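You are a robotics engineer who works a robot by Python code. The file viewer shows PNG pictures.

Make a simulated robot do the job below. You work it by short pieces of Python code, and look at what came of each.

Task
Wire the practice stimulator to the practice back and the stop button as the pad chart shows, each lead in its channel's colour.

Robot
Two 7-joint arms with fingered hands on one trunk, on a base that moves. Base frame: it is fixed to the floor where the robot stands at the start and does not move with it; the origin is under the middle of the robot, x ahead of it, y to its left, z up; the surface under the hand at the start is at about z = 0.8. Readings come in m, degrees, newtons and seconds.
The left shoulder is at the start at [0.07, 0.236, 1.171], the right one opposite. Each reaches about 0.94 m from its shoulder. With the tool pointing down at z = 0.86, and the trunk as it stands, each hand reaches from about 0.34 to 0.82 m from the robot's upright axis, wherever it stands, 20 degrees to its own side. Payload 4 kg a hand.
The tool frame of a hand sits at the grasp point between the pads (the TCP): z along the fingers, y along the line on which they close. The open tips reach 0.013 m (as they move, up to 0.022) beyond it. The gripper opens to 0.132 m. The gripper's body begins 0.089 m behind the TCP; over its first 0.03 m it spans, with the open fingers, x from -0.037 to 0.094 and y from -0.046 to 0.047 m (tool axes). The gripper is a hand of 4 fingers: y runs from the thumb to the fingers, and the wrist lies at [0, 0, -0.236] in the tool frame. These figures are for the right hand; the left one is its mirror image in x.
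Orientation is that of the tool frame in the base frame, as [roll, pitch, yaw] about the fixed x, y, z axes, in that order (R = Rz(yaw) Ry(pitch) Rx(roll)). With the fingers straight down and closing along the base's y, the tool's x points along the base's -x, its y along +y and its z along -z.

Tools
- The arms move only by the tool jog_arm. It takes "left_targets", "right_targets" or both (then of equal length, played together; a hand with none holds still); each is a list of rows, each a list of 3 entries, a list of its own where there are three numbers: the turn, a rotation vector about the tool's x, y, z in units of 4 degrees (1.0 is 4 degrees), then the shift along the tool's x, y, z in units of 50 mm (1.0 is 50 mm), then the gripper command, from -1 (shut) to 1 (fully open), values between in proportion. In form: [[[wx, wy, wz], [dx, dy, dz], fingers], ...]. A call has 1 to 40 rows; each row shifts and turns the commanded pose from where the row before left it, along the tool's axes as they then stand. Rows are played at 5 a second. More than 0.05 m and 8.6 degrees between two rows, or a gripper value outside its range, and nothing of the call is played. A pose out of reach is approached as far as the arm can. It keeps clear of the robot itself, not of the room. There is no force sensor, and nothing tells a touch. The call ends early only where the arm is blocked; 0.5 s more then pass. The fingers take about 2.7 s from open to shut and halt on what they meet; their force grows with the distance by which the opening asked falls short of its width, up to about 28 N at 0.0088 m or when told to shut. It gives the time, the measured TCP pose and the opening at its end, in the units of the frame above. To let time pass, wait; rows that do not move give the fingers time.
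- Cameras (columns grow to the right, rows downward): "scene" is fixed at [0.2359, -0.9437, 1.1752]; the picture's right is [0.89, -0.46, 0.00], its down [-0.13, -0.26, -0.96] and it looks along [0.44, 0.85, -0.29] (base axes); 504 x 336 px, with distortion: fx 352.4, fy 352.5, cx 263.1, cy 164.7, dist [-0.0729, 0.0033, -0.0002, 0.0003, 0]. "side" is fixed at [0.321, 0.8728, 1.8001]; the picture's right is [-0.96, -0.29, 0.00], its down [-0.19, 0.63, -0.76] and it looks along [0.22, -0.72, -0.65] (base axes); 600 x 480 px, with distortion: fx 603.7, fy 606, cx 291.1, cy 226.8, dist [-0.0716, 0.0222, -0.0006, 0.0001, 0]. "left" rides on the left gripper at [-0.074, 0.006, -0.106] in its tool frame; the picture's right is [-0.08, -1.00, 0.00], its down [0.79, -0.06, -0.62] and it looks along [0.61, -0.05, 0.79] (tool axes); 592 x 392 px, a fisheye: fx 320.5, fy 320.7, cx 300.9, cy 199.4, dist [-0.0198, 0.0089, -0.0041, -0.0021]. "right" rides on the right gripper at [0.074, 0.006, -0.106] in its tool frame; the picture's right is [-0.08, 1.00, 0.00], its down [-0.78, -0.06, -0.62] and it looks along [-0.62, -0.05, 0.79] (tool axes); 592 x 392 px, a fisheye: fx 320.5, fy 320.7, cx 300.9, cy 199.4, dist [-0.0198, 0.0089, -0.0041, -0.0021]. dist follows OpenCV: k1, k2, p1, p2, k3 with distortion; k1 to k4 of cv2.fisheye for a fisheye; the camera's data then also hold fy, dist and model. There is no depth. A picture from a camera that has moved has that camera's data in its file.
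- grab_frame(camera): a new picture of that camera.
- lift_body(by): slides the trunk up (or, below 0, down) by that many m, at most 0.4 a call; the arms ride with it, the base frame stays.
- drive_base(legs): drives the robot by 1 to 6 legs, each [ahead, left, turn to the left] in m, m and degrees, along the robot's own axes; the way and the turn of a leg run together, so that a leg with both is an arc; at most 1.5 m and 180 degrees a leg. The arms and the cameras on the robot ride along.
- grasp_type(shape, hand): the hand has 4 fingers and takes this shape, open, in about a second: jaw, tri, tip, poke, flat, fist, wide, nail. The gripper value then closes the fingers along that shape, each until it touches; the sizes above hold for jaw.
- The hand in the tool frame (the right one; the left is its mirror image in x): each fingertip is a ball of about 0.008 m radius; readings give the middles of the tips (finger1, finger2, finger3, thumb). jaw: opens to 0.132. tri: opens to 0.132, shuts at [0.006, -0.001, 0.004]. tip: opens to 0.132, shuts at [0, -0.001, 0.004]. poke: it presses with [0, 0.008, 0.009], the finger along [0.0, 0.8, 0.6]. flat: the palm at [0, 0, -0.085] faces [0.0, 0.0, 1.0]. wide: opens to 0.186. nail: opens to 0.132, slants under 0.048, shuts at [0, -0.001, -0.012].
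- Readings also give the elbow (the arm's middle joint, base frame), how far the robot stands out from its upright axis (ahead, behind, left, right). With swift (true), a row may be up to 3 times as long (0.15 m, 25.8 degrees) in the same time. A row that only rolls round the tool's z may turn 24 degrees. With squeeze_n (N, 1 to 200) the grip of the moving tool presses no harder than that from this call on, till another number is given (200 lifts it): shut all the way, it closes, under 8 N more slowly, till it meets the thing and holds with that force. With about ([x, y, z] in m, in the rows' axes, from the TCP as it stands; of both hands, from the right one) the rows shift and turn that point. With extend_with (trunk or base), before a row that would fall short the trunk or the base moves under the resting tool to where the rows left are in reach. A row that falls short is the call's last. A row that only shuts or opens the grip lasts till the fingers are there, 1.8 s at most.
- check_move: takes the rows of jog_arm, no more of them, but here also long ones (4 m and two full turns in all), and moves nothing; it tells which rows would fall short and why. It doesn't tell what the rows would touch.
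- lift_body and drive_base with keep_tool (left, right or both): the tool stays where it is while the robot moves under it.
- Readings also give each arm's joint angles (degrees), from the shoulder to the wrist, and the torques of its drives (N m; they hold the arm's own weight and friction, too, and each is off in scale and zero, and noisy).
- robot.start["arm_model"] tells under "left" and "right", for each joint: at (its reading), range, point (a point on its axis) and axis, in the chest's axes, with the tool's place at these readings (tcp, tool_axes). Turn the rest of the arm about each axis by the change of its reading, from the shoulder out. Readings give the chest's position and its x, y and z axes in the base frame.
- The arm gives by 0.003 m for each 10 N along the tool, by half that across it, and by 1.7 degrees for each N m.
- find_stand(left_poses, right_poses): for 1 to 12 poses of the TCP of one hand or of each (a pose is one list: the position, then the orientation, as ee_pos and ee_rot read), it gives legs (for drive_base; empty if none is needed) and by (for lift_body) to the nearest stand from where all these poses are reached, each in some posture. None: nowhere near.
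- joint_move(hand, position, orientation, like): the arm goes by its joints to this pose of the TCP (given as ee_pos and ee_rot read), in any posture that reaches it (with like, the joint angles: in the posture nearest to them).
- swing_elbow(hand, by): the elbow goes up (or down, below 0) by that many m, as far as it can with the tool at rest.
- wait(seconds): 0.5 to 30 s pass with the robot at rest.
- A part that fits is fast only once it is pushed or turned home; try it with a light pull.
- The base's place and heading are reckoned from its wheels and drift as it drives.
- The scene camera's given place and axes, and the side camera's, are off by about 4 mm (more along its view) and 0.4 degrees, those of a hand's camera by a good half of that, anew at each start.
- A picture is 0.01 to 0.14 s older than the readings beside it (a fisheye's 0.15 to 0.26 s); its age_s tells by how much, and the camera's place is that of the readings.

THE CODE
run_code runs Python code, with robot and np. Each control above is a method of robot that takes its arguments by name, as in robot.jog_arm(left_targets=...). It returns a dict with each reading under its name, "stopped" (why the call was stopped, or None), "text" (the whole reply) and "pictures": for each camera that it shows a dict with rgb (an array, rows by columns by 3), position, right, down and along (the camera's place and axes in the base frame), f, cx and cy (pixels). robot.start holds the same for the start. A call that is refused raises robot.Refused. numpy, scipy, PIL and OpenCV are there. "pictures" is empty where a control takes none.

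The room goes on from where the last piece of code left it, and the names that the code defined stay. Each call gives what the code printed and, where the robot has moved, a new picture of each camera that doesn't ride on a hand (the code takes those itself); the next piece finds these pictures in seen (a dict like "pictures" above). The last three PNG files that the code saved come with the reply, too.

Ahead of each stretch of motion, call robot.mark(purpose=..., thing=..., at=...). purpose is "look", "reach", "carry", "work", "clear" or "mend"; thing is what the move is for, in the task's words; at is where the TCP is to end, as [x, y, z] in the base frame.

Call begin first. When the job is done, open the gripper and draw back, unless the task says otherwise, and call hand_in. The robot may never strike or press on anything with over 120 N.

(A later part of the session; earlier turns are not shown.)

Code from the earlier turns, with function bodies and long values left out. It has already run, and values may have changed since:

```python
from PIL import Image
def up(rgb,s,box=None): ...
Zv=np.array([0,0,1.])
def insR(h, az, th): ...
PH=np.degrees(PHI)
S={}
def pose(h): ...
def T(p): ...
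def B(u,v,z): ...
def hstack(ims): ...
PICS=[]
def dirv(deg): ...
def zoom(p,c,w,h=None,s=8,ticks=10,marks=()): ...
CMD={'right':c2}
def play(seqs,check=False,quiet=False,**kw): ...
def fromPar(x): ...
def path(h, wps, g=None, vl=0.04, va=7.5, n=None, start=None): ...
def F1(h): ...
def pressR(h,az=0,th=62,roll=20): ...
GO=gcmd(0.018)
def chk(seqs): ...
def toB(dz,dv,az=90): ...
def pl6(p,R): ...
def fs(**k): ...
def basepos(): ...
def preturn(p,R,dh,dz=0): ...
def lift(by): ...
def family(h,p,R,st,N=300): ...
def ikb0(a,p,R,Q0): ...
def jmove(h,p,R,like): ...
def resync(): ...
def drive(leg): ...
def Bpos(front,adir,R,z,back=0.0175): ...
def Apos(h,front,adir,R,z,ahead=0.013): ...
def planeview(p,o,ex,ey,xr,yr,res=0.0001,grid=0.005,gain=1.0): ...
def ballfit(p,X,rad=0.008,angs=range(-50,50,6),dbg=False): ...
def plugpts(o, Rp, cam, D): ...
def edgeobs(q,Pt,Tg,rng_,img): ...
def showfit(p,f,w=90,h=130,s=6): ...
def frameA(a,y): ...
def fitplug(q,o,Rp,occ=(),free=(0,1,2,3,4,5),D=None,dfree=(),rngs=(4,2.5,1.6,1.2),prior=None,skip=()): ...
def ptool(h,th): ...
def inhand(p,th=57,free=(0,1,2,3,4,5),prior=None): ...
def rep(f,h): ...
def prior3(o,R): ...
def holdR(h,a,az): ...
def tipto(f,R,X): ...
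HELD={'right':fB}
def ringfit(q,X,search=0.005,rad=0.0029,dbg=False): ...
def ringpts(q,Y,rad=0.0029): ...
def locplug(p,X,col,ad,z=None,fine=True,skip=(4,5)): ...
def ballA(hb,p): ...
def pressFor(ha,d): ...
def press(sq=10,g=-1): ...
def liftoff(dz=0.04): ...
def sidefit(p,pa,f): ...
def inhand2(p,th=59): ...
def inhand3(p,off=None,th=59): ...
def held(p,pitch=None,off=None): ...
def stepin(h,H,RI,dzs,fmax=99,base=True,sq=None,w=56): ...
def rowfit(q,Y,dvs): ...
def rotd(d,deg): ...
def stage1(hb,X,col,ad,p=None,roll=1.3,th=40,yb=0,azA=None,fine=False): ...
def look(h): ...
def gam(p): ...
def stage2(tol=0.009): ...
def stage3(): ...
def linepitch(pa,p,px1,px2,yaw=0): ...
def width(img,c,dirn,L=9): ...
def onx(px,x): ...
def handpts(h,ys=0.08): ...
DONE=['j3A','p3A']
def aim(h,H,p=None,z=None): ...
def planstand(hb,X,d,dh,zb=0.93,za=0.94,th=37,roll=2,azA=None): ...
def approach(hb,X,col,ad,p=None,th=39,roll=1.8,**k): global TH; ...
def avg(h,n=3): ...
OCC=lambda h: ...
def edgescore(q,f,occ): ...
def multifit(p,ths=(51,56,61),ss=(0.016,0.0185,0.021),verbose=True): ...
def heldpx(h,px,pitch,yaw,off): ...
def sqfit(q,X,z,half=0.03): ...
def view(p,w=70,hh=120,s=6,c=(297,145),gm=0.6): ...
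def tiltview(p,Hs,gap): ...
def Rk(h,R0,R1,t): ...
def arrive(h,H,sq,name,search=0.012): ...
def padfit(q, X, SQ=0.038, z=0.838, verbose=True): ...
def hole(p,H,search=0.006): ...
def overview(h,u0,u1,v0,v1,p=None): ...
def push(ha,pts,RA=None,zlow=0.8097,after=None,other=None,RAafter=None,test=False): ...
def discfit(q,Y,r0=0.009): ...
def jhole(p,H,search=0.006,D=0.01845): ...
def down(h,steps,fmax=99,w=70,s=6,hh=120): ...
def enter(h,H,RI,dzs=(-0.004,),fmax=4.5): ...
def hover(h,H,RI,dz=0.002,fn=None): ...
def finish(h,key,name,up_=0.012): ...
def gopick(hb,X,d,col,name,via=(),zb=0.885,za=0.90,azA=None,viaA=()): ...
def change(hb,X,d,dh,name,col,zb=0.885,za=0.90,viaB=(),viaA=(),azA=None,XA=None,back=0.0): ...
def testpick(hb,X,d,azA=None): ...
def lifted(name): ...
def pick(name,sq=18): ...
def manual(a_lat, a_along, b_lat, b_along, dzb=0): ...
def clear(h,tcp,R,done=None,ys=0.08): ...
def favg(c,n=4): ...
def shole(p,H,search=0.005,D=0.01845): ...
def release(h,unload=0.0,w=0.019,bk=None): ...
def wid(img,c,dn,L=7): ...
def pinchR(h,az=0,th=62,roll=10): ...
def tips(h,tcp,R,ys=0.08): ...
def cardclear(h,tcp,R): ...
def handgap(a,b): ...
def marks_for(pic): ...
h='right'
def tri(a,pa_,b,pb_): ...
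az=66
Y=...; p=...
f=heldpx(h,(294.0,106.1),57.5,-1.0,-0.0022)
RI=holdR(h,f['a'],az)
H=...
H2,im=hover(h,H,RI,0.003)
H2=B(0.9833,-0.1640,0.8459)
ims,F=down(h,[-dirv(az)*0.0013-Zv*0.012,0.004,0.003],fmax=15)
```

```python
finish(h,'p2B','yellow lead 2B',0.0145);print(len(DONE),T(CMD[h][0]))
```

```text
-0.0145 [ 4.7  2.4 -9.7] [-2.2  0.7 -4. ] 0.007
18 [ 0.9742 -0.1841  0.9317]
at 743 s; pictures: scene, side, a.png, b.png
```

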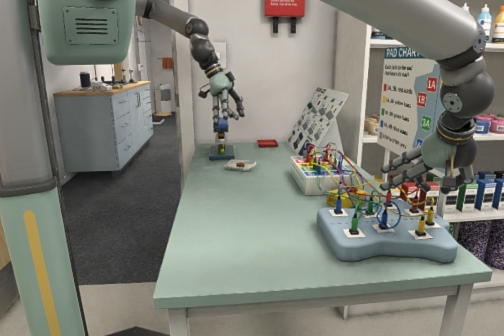

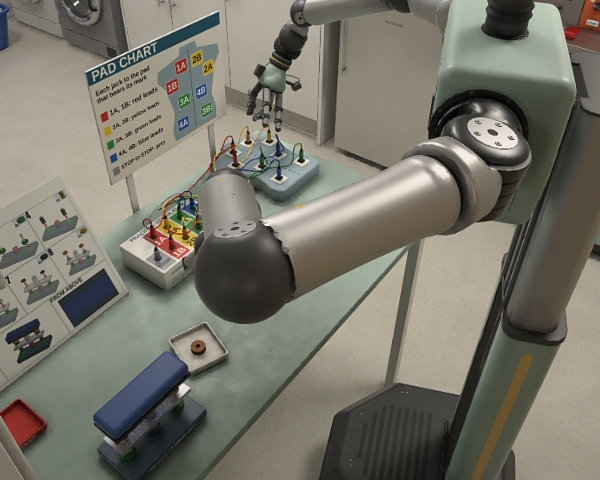

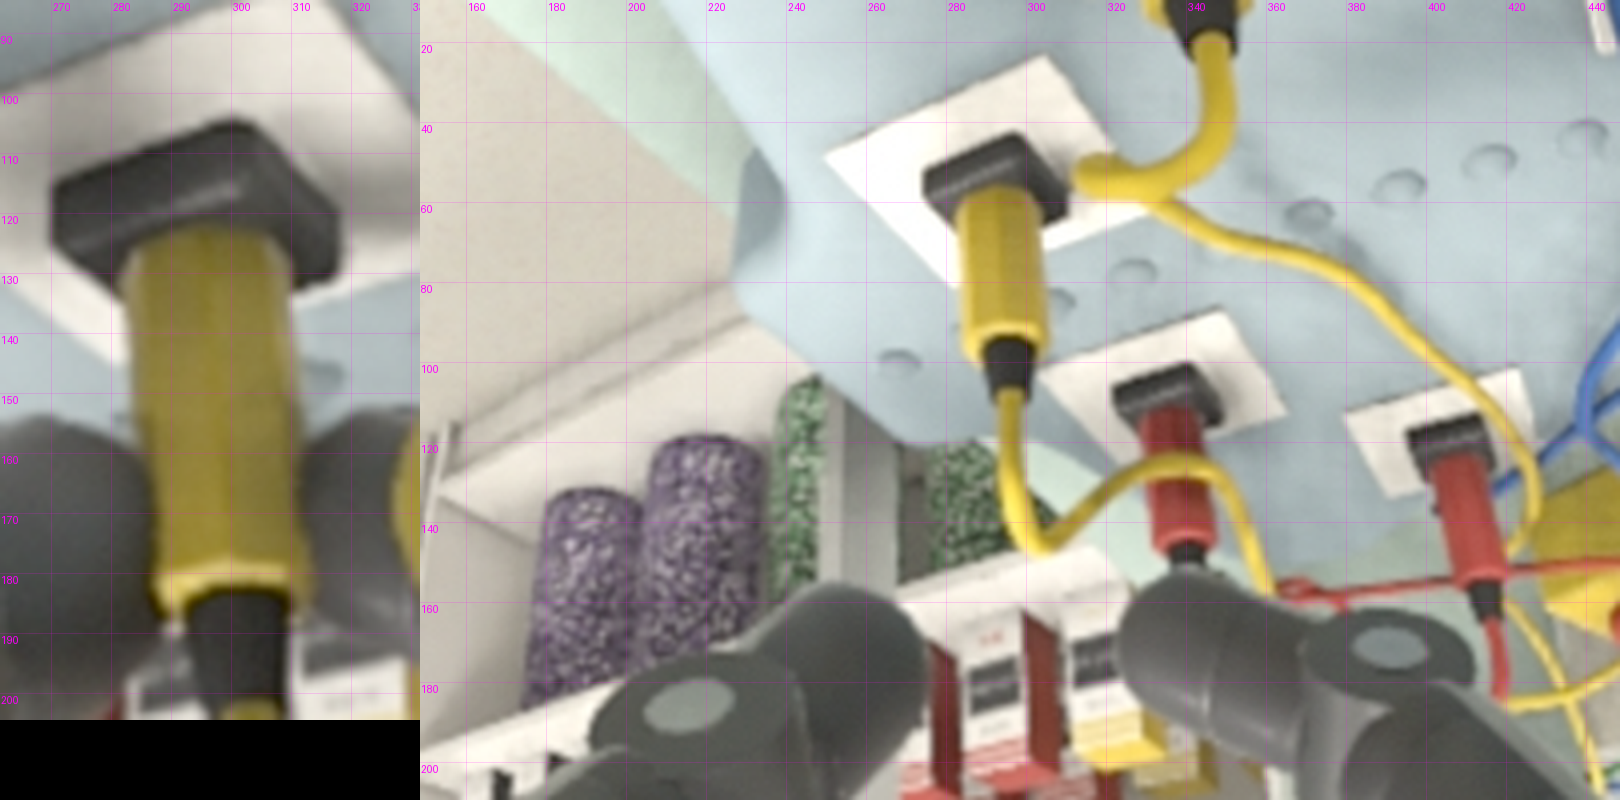

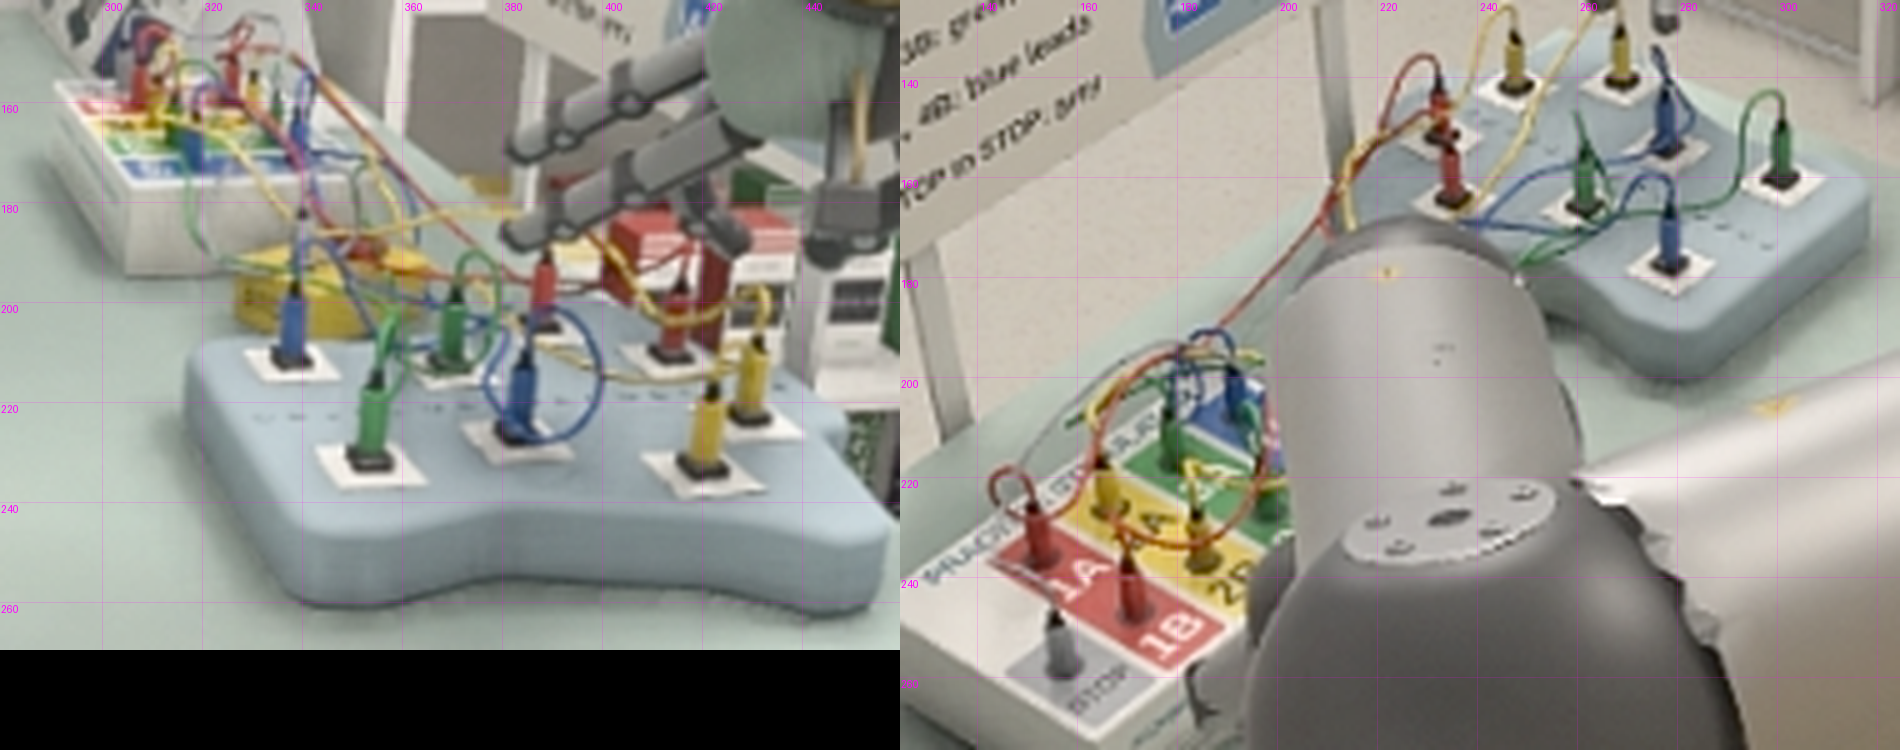

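```python
R0=CMD['right'][1];RE=insR('right',PH+28,72);pe=B(0.70,-0.07,1.02)
wr=[(B(0.945,-0.19,1.01),Rk('right',R0,RE,0.1),GO),(B(0.86,-0.155,1.04),Rk('right',R0,RE,0.45),GO),(pe,RE,1.0)]
sr=path('right',wr,vl=0.04);n=len(sr)
sl=[(CMD['left'][0],CMD['left'][1],1.0)]*n
sq={'right':sr+sr[-1:]*3,'left':sl};t=chk(sq);print(n,t)
if t.startswith('every'):
    robot.mark(purpose='clear',thing='yellow lead 2B',at=pe.round(3).tolist())
    r=play(sq)
    pr=avg('right',4);pl=avg('left',4)
    up(gam(pr)['rgb'],3).rotate(180).save('a.png');up(gam(pl)['rgb'],3).rotate(180).save('b.png')
```

```text
11 every row is in reach
right err mm [-3.   0.4  0.7] deg [-0.04 -0.3   0.19] w 0.132 q [ 79.  74. -88. 139. -77. -24.  57.]
left err mm [-2.1  1.3  1.3] deg [ 0.46  0.36 -0.27] w 0.1316 q [ 100.   55. -120.  127.  -41.  -22.    5.]
at 747 s; pictures: scene, side, a.png, b.png
```

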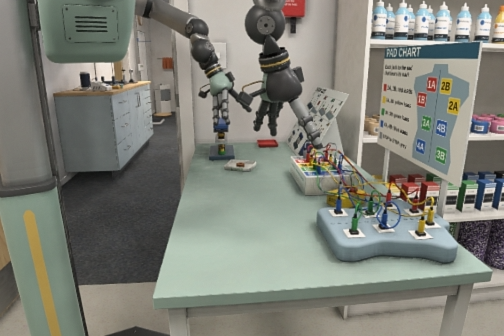

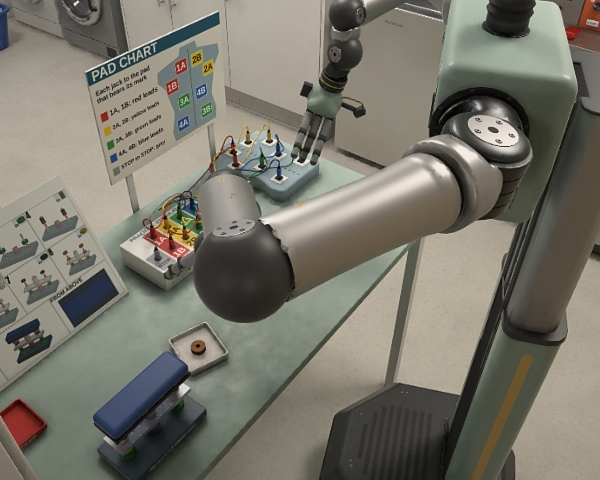

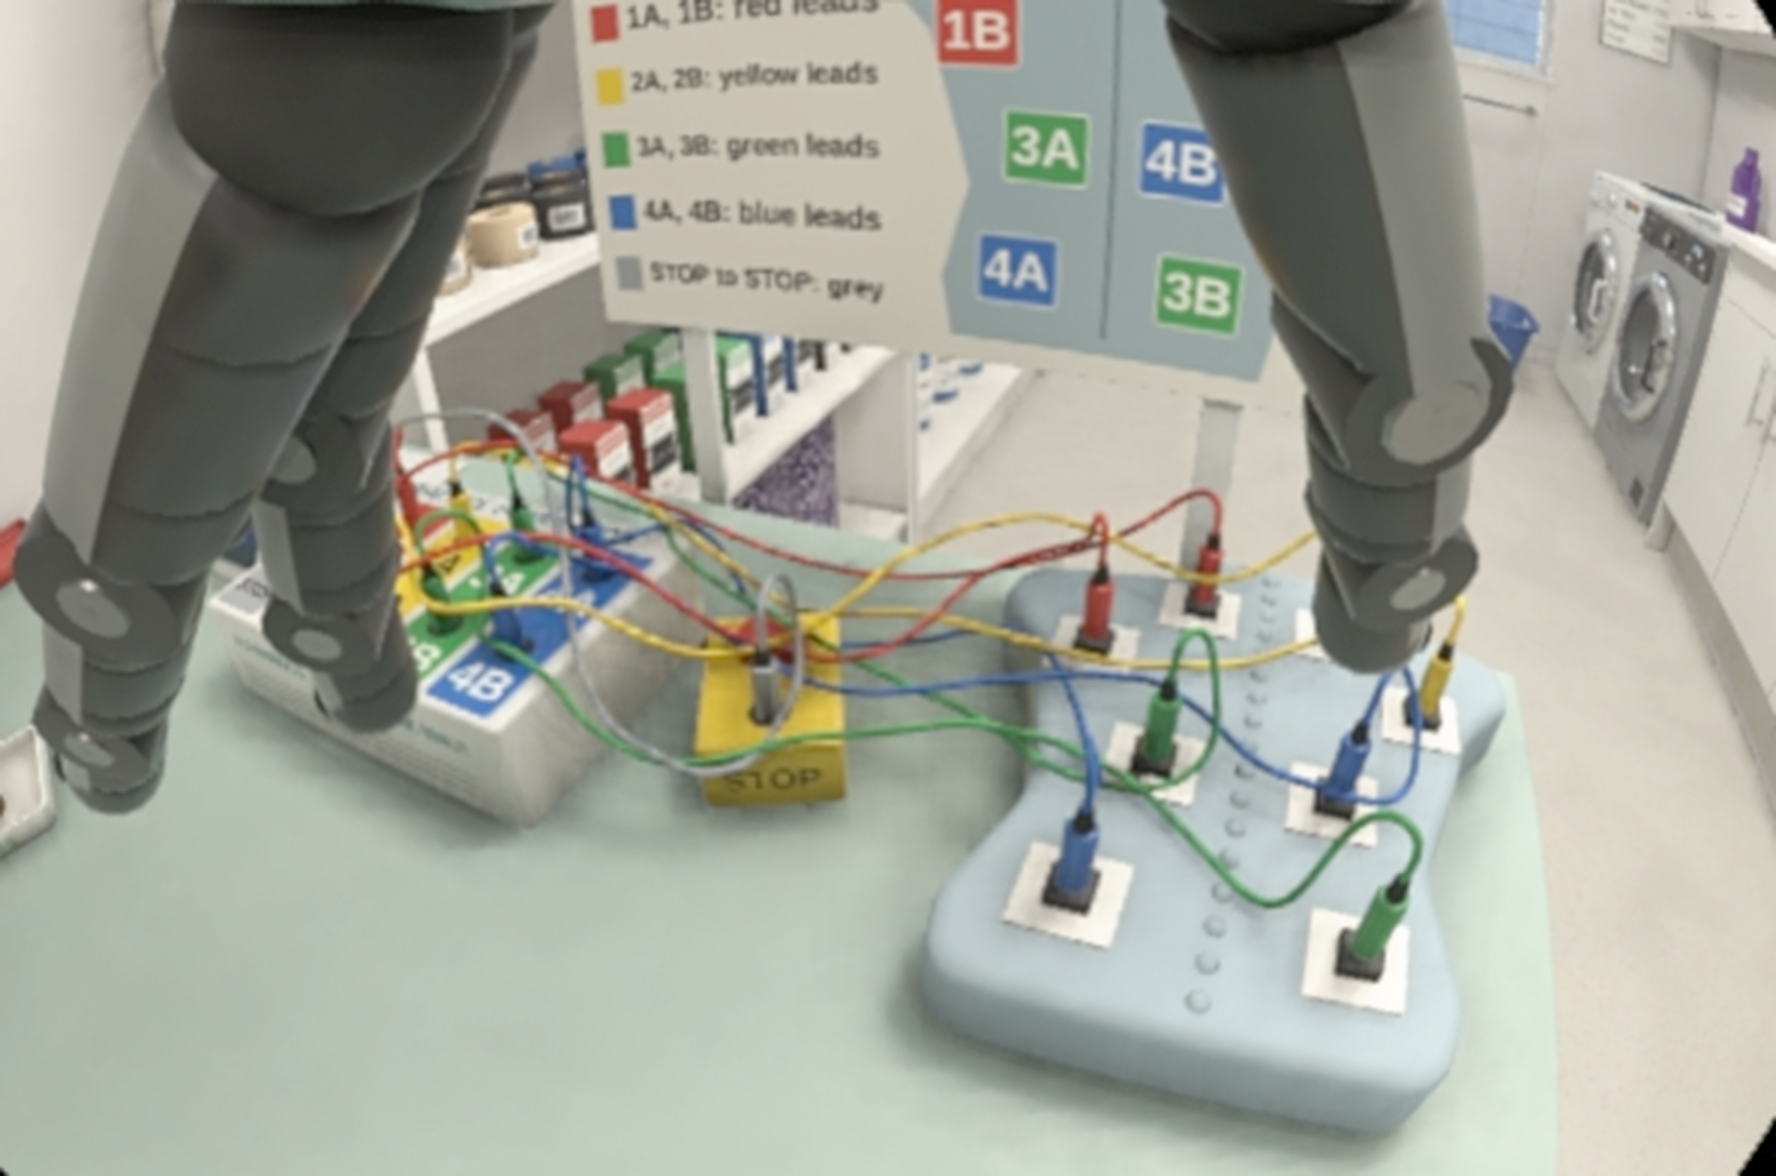

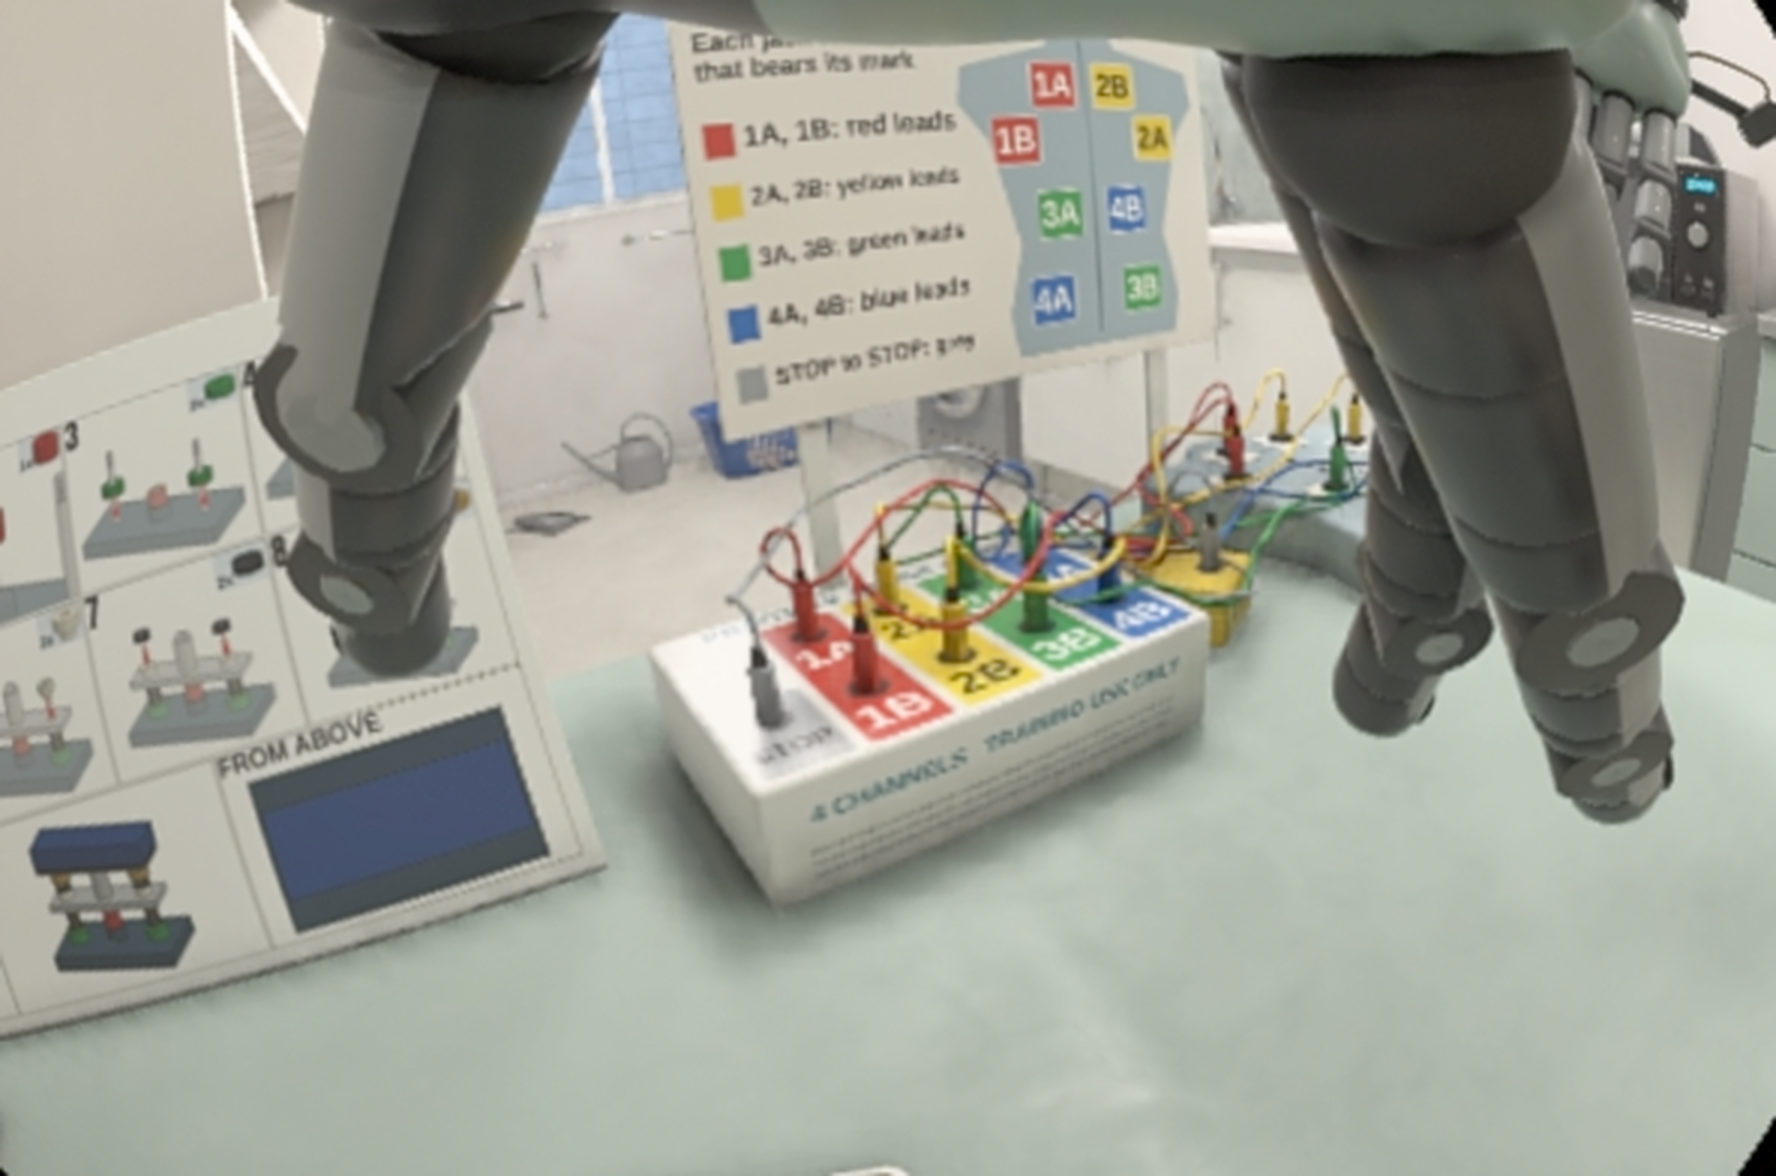

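```python
pl=avg('left',8);pr=avg('right',8);sc=favg('scene',6);sd=favg('side',6)
a=zoom(gam(pl),(275,200),200,110,9,1000).rotate(180);a.save('a.png')
b=zoom(gam(pr),(215,140),290,200,6,1000).rotate(180);b.save('b.png')
s0=robot.start['pictures']
W=Image.new('RGB',(1200,816+480-160))
W=Image.new('RGB',(1200,816));W.paste(Image.fromarray(s0['side']['rgb']),(0,0));W.paste(Image.fromarray(sd['rgb']),(600,0));W.paste(Image.fromarray(s0['scene']['rgb']),(0,480));W.paste(Image.fromarray(sc['rgb']),(600,480))
W.resize((1800,1224),Image.LANCZOS).save('c.png')
```

```text
at 747 s; pictures: a.png, b.png, c.png
```

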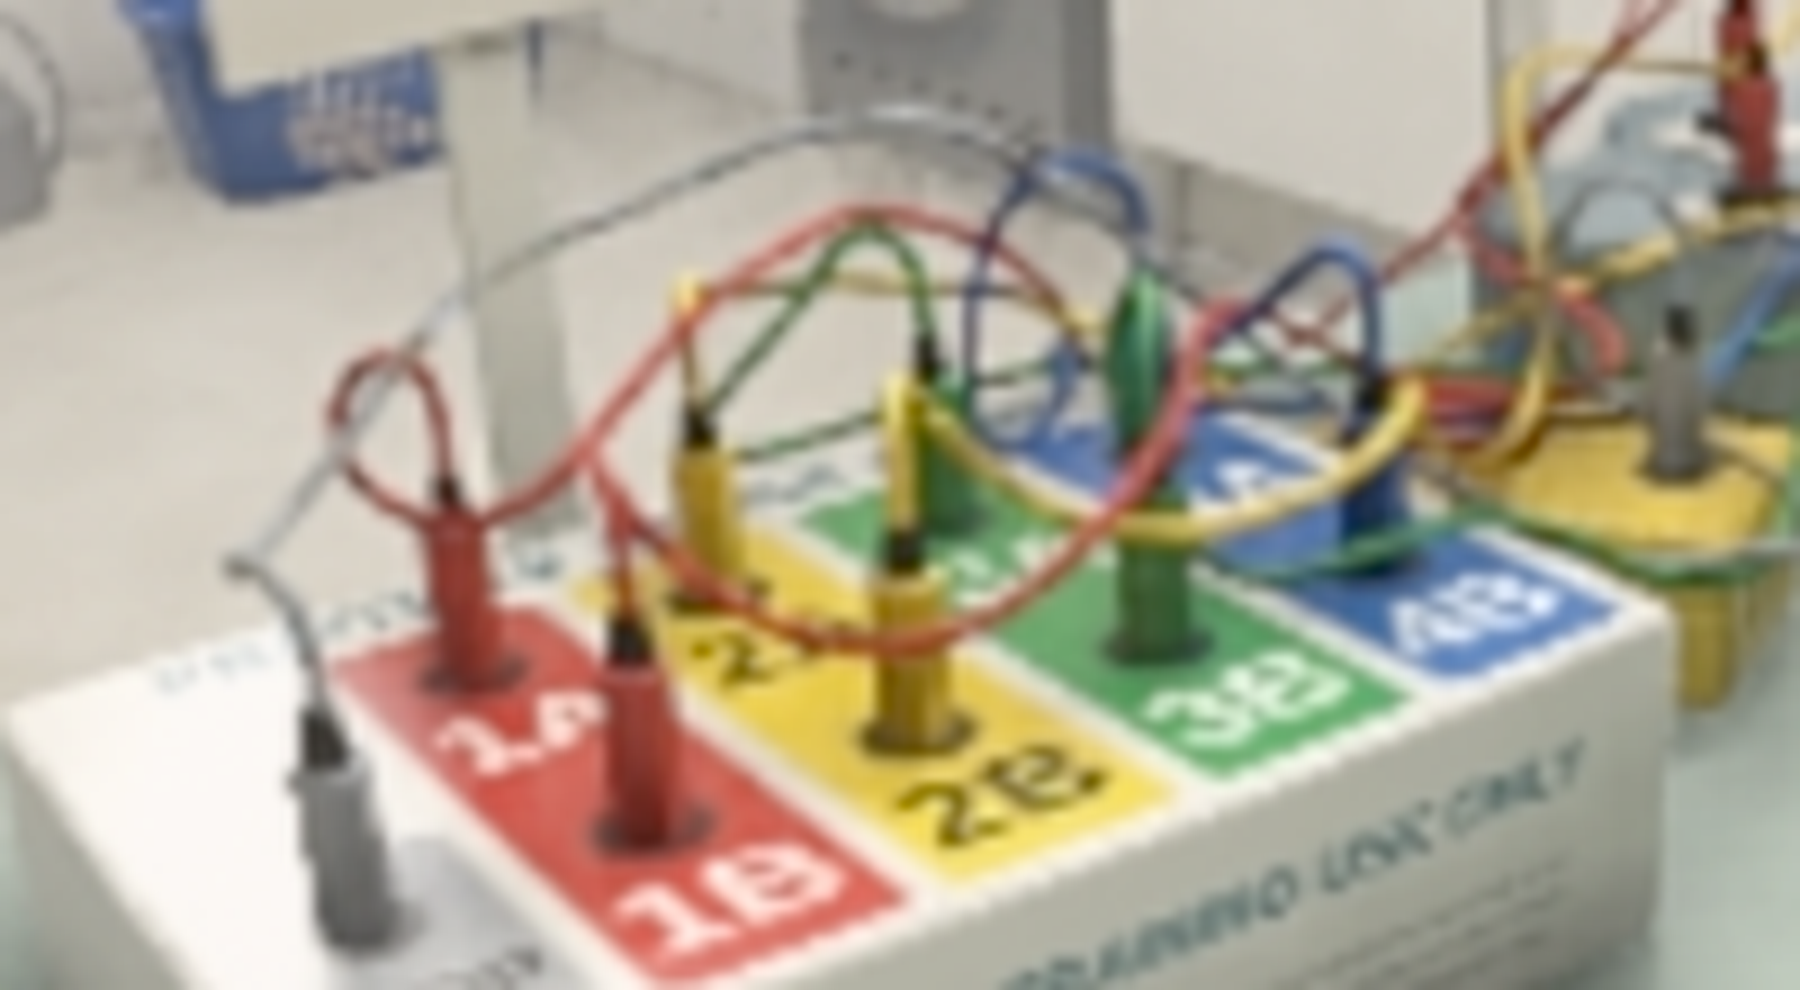

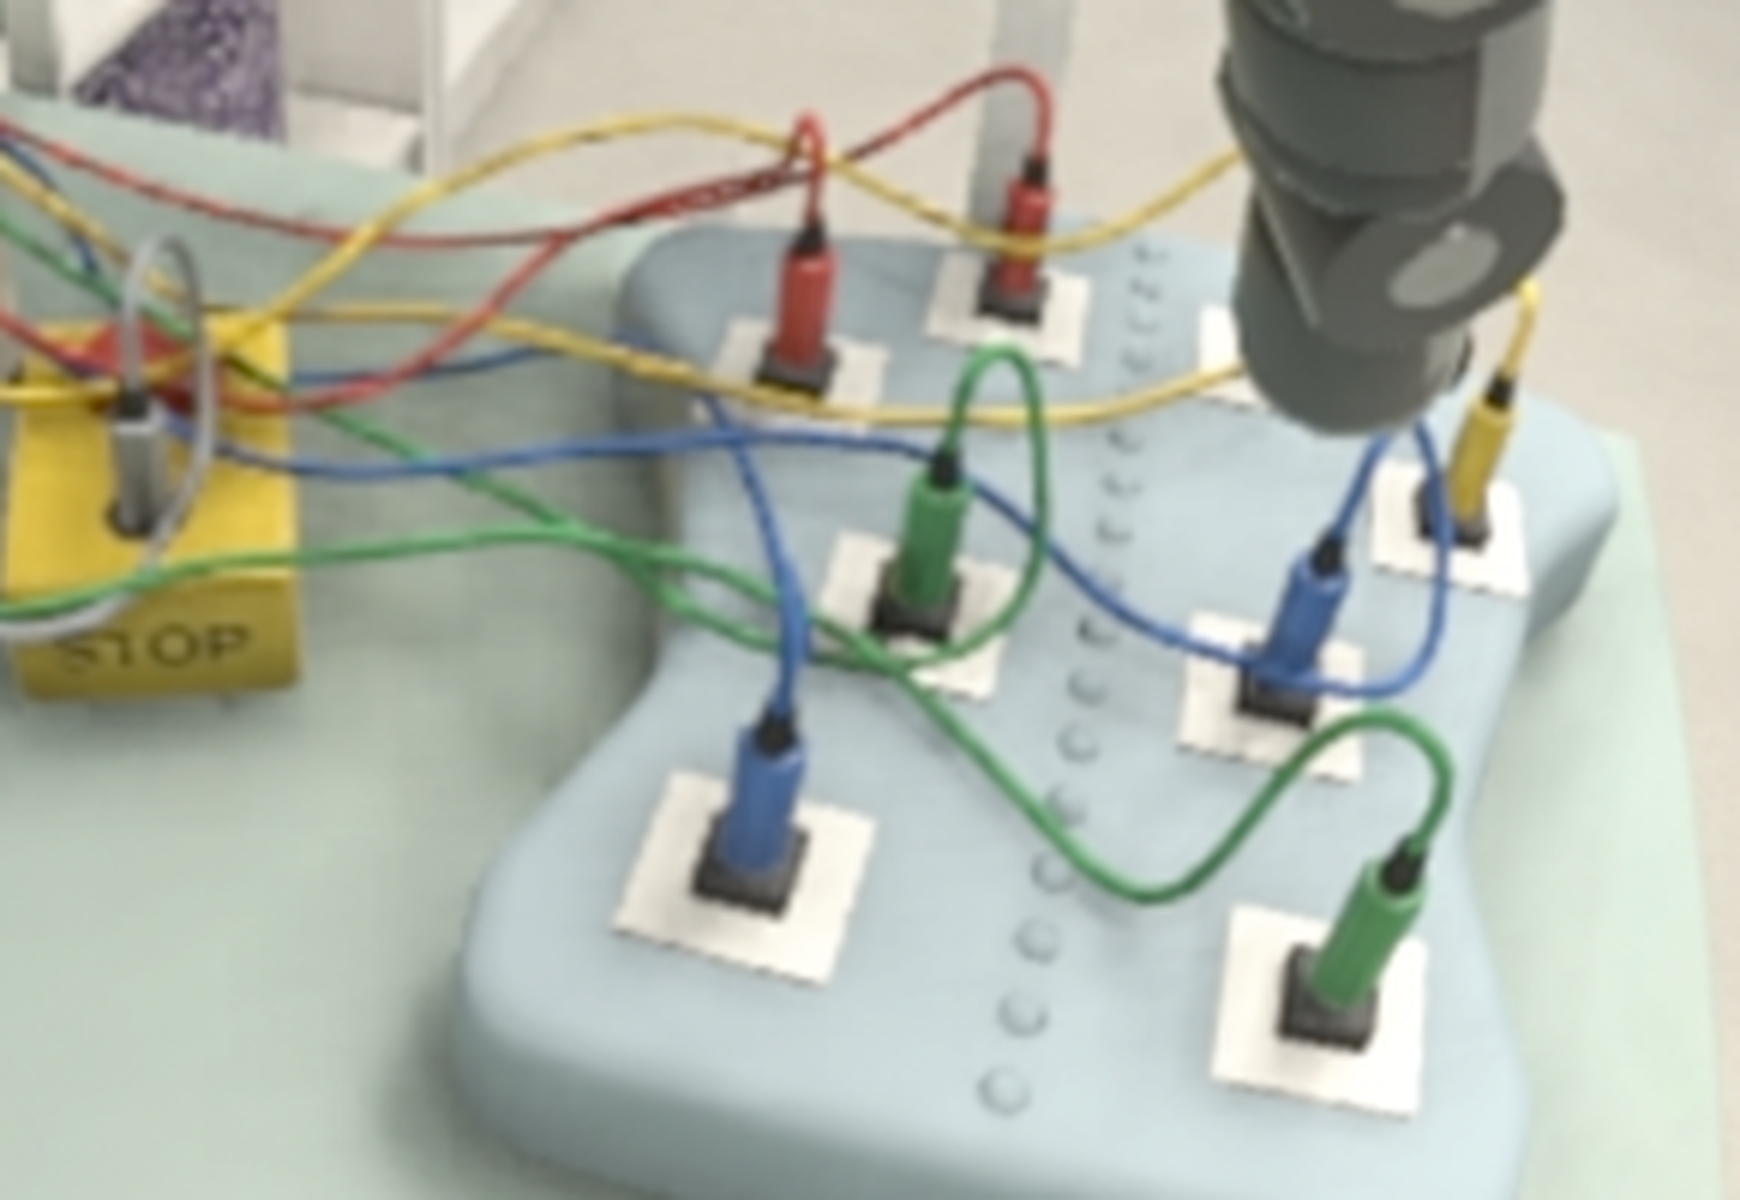

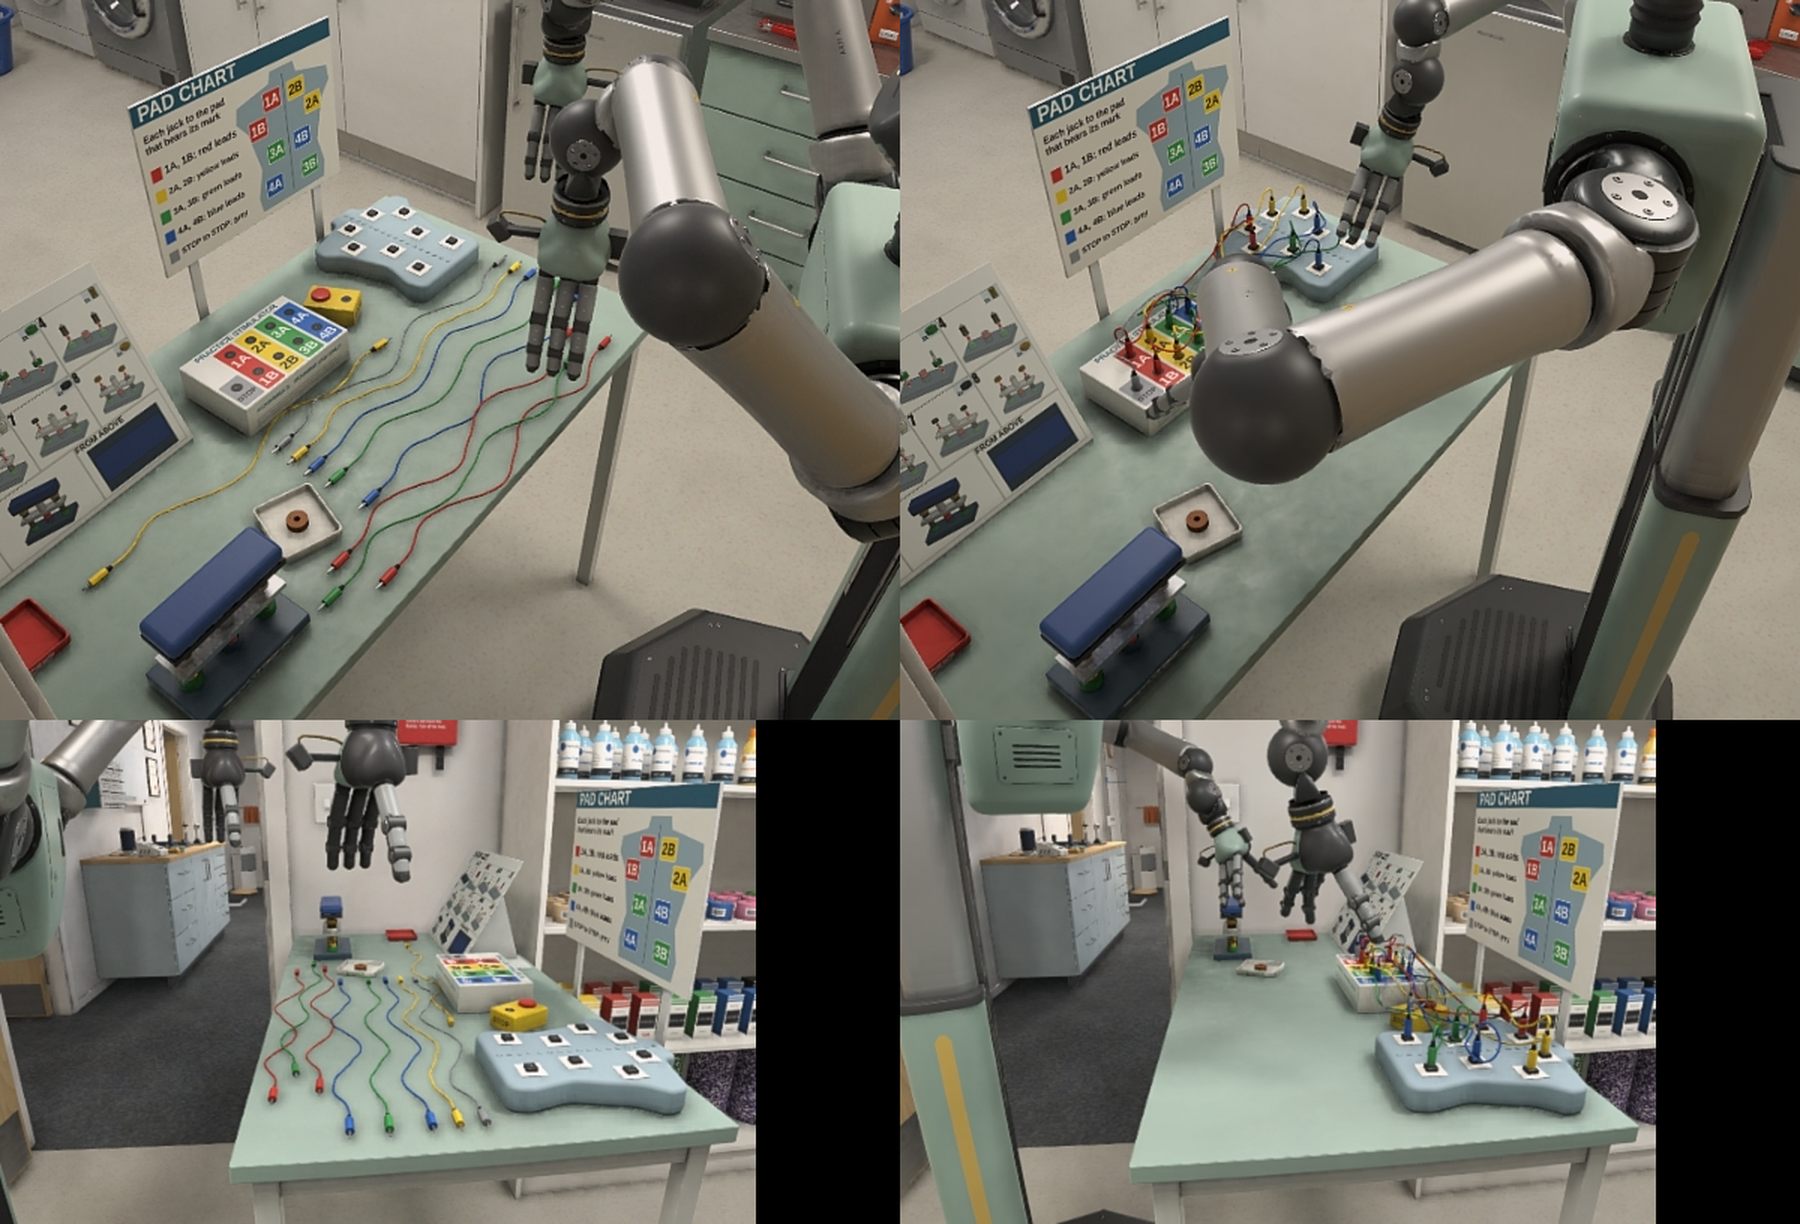

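```python
zoom(gam(pr),(390,195),170,130,9,1000).rotate(180).save('a.png');zoom(gam(sc),(370,190),180,120,8,1000).save('b.png')
```

```text
at 747 s; pictures: a.png, b.png
```

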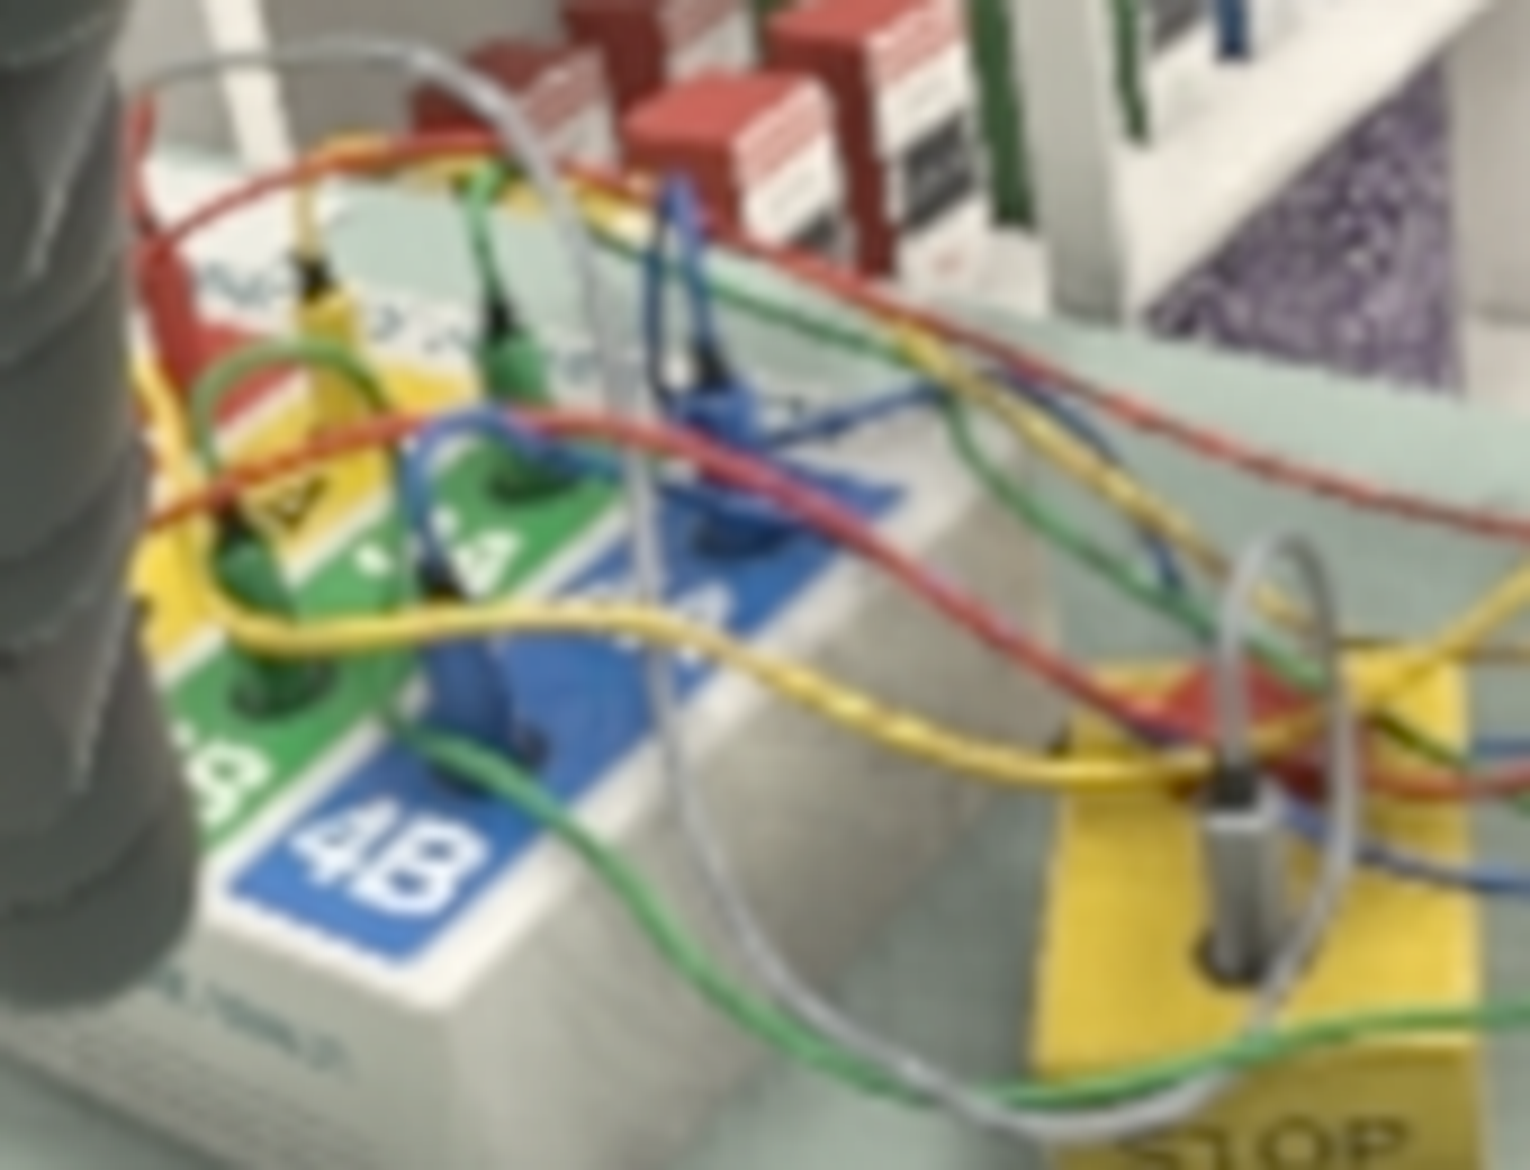

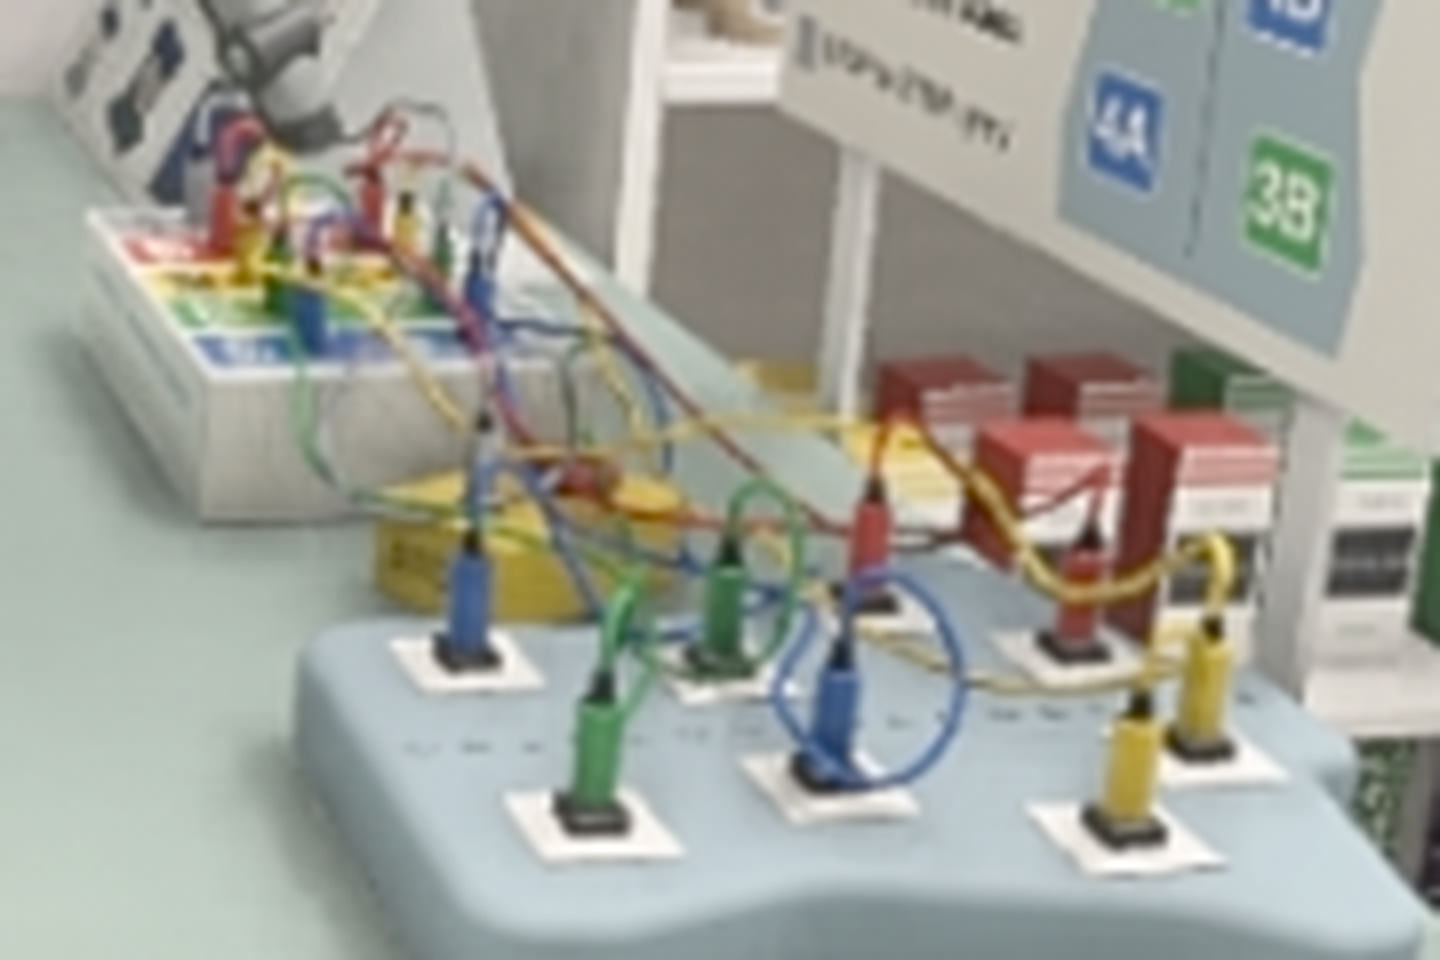

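Request:
hand_in()

```text
Handed in.
```

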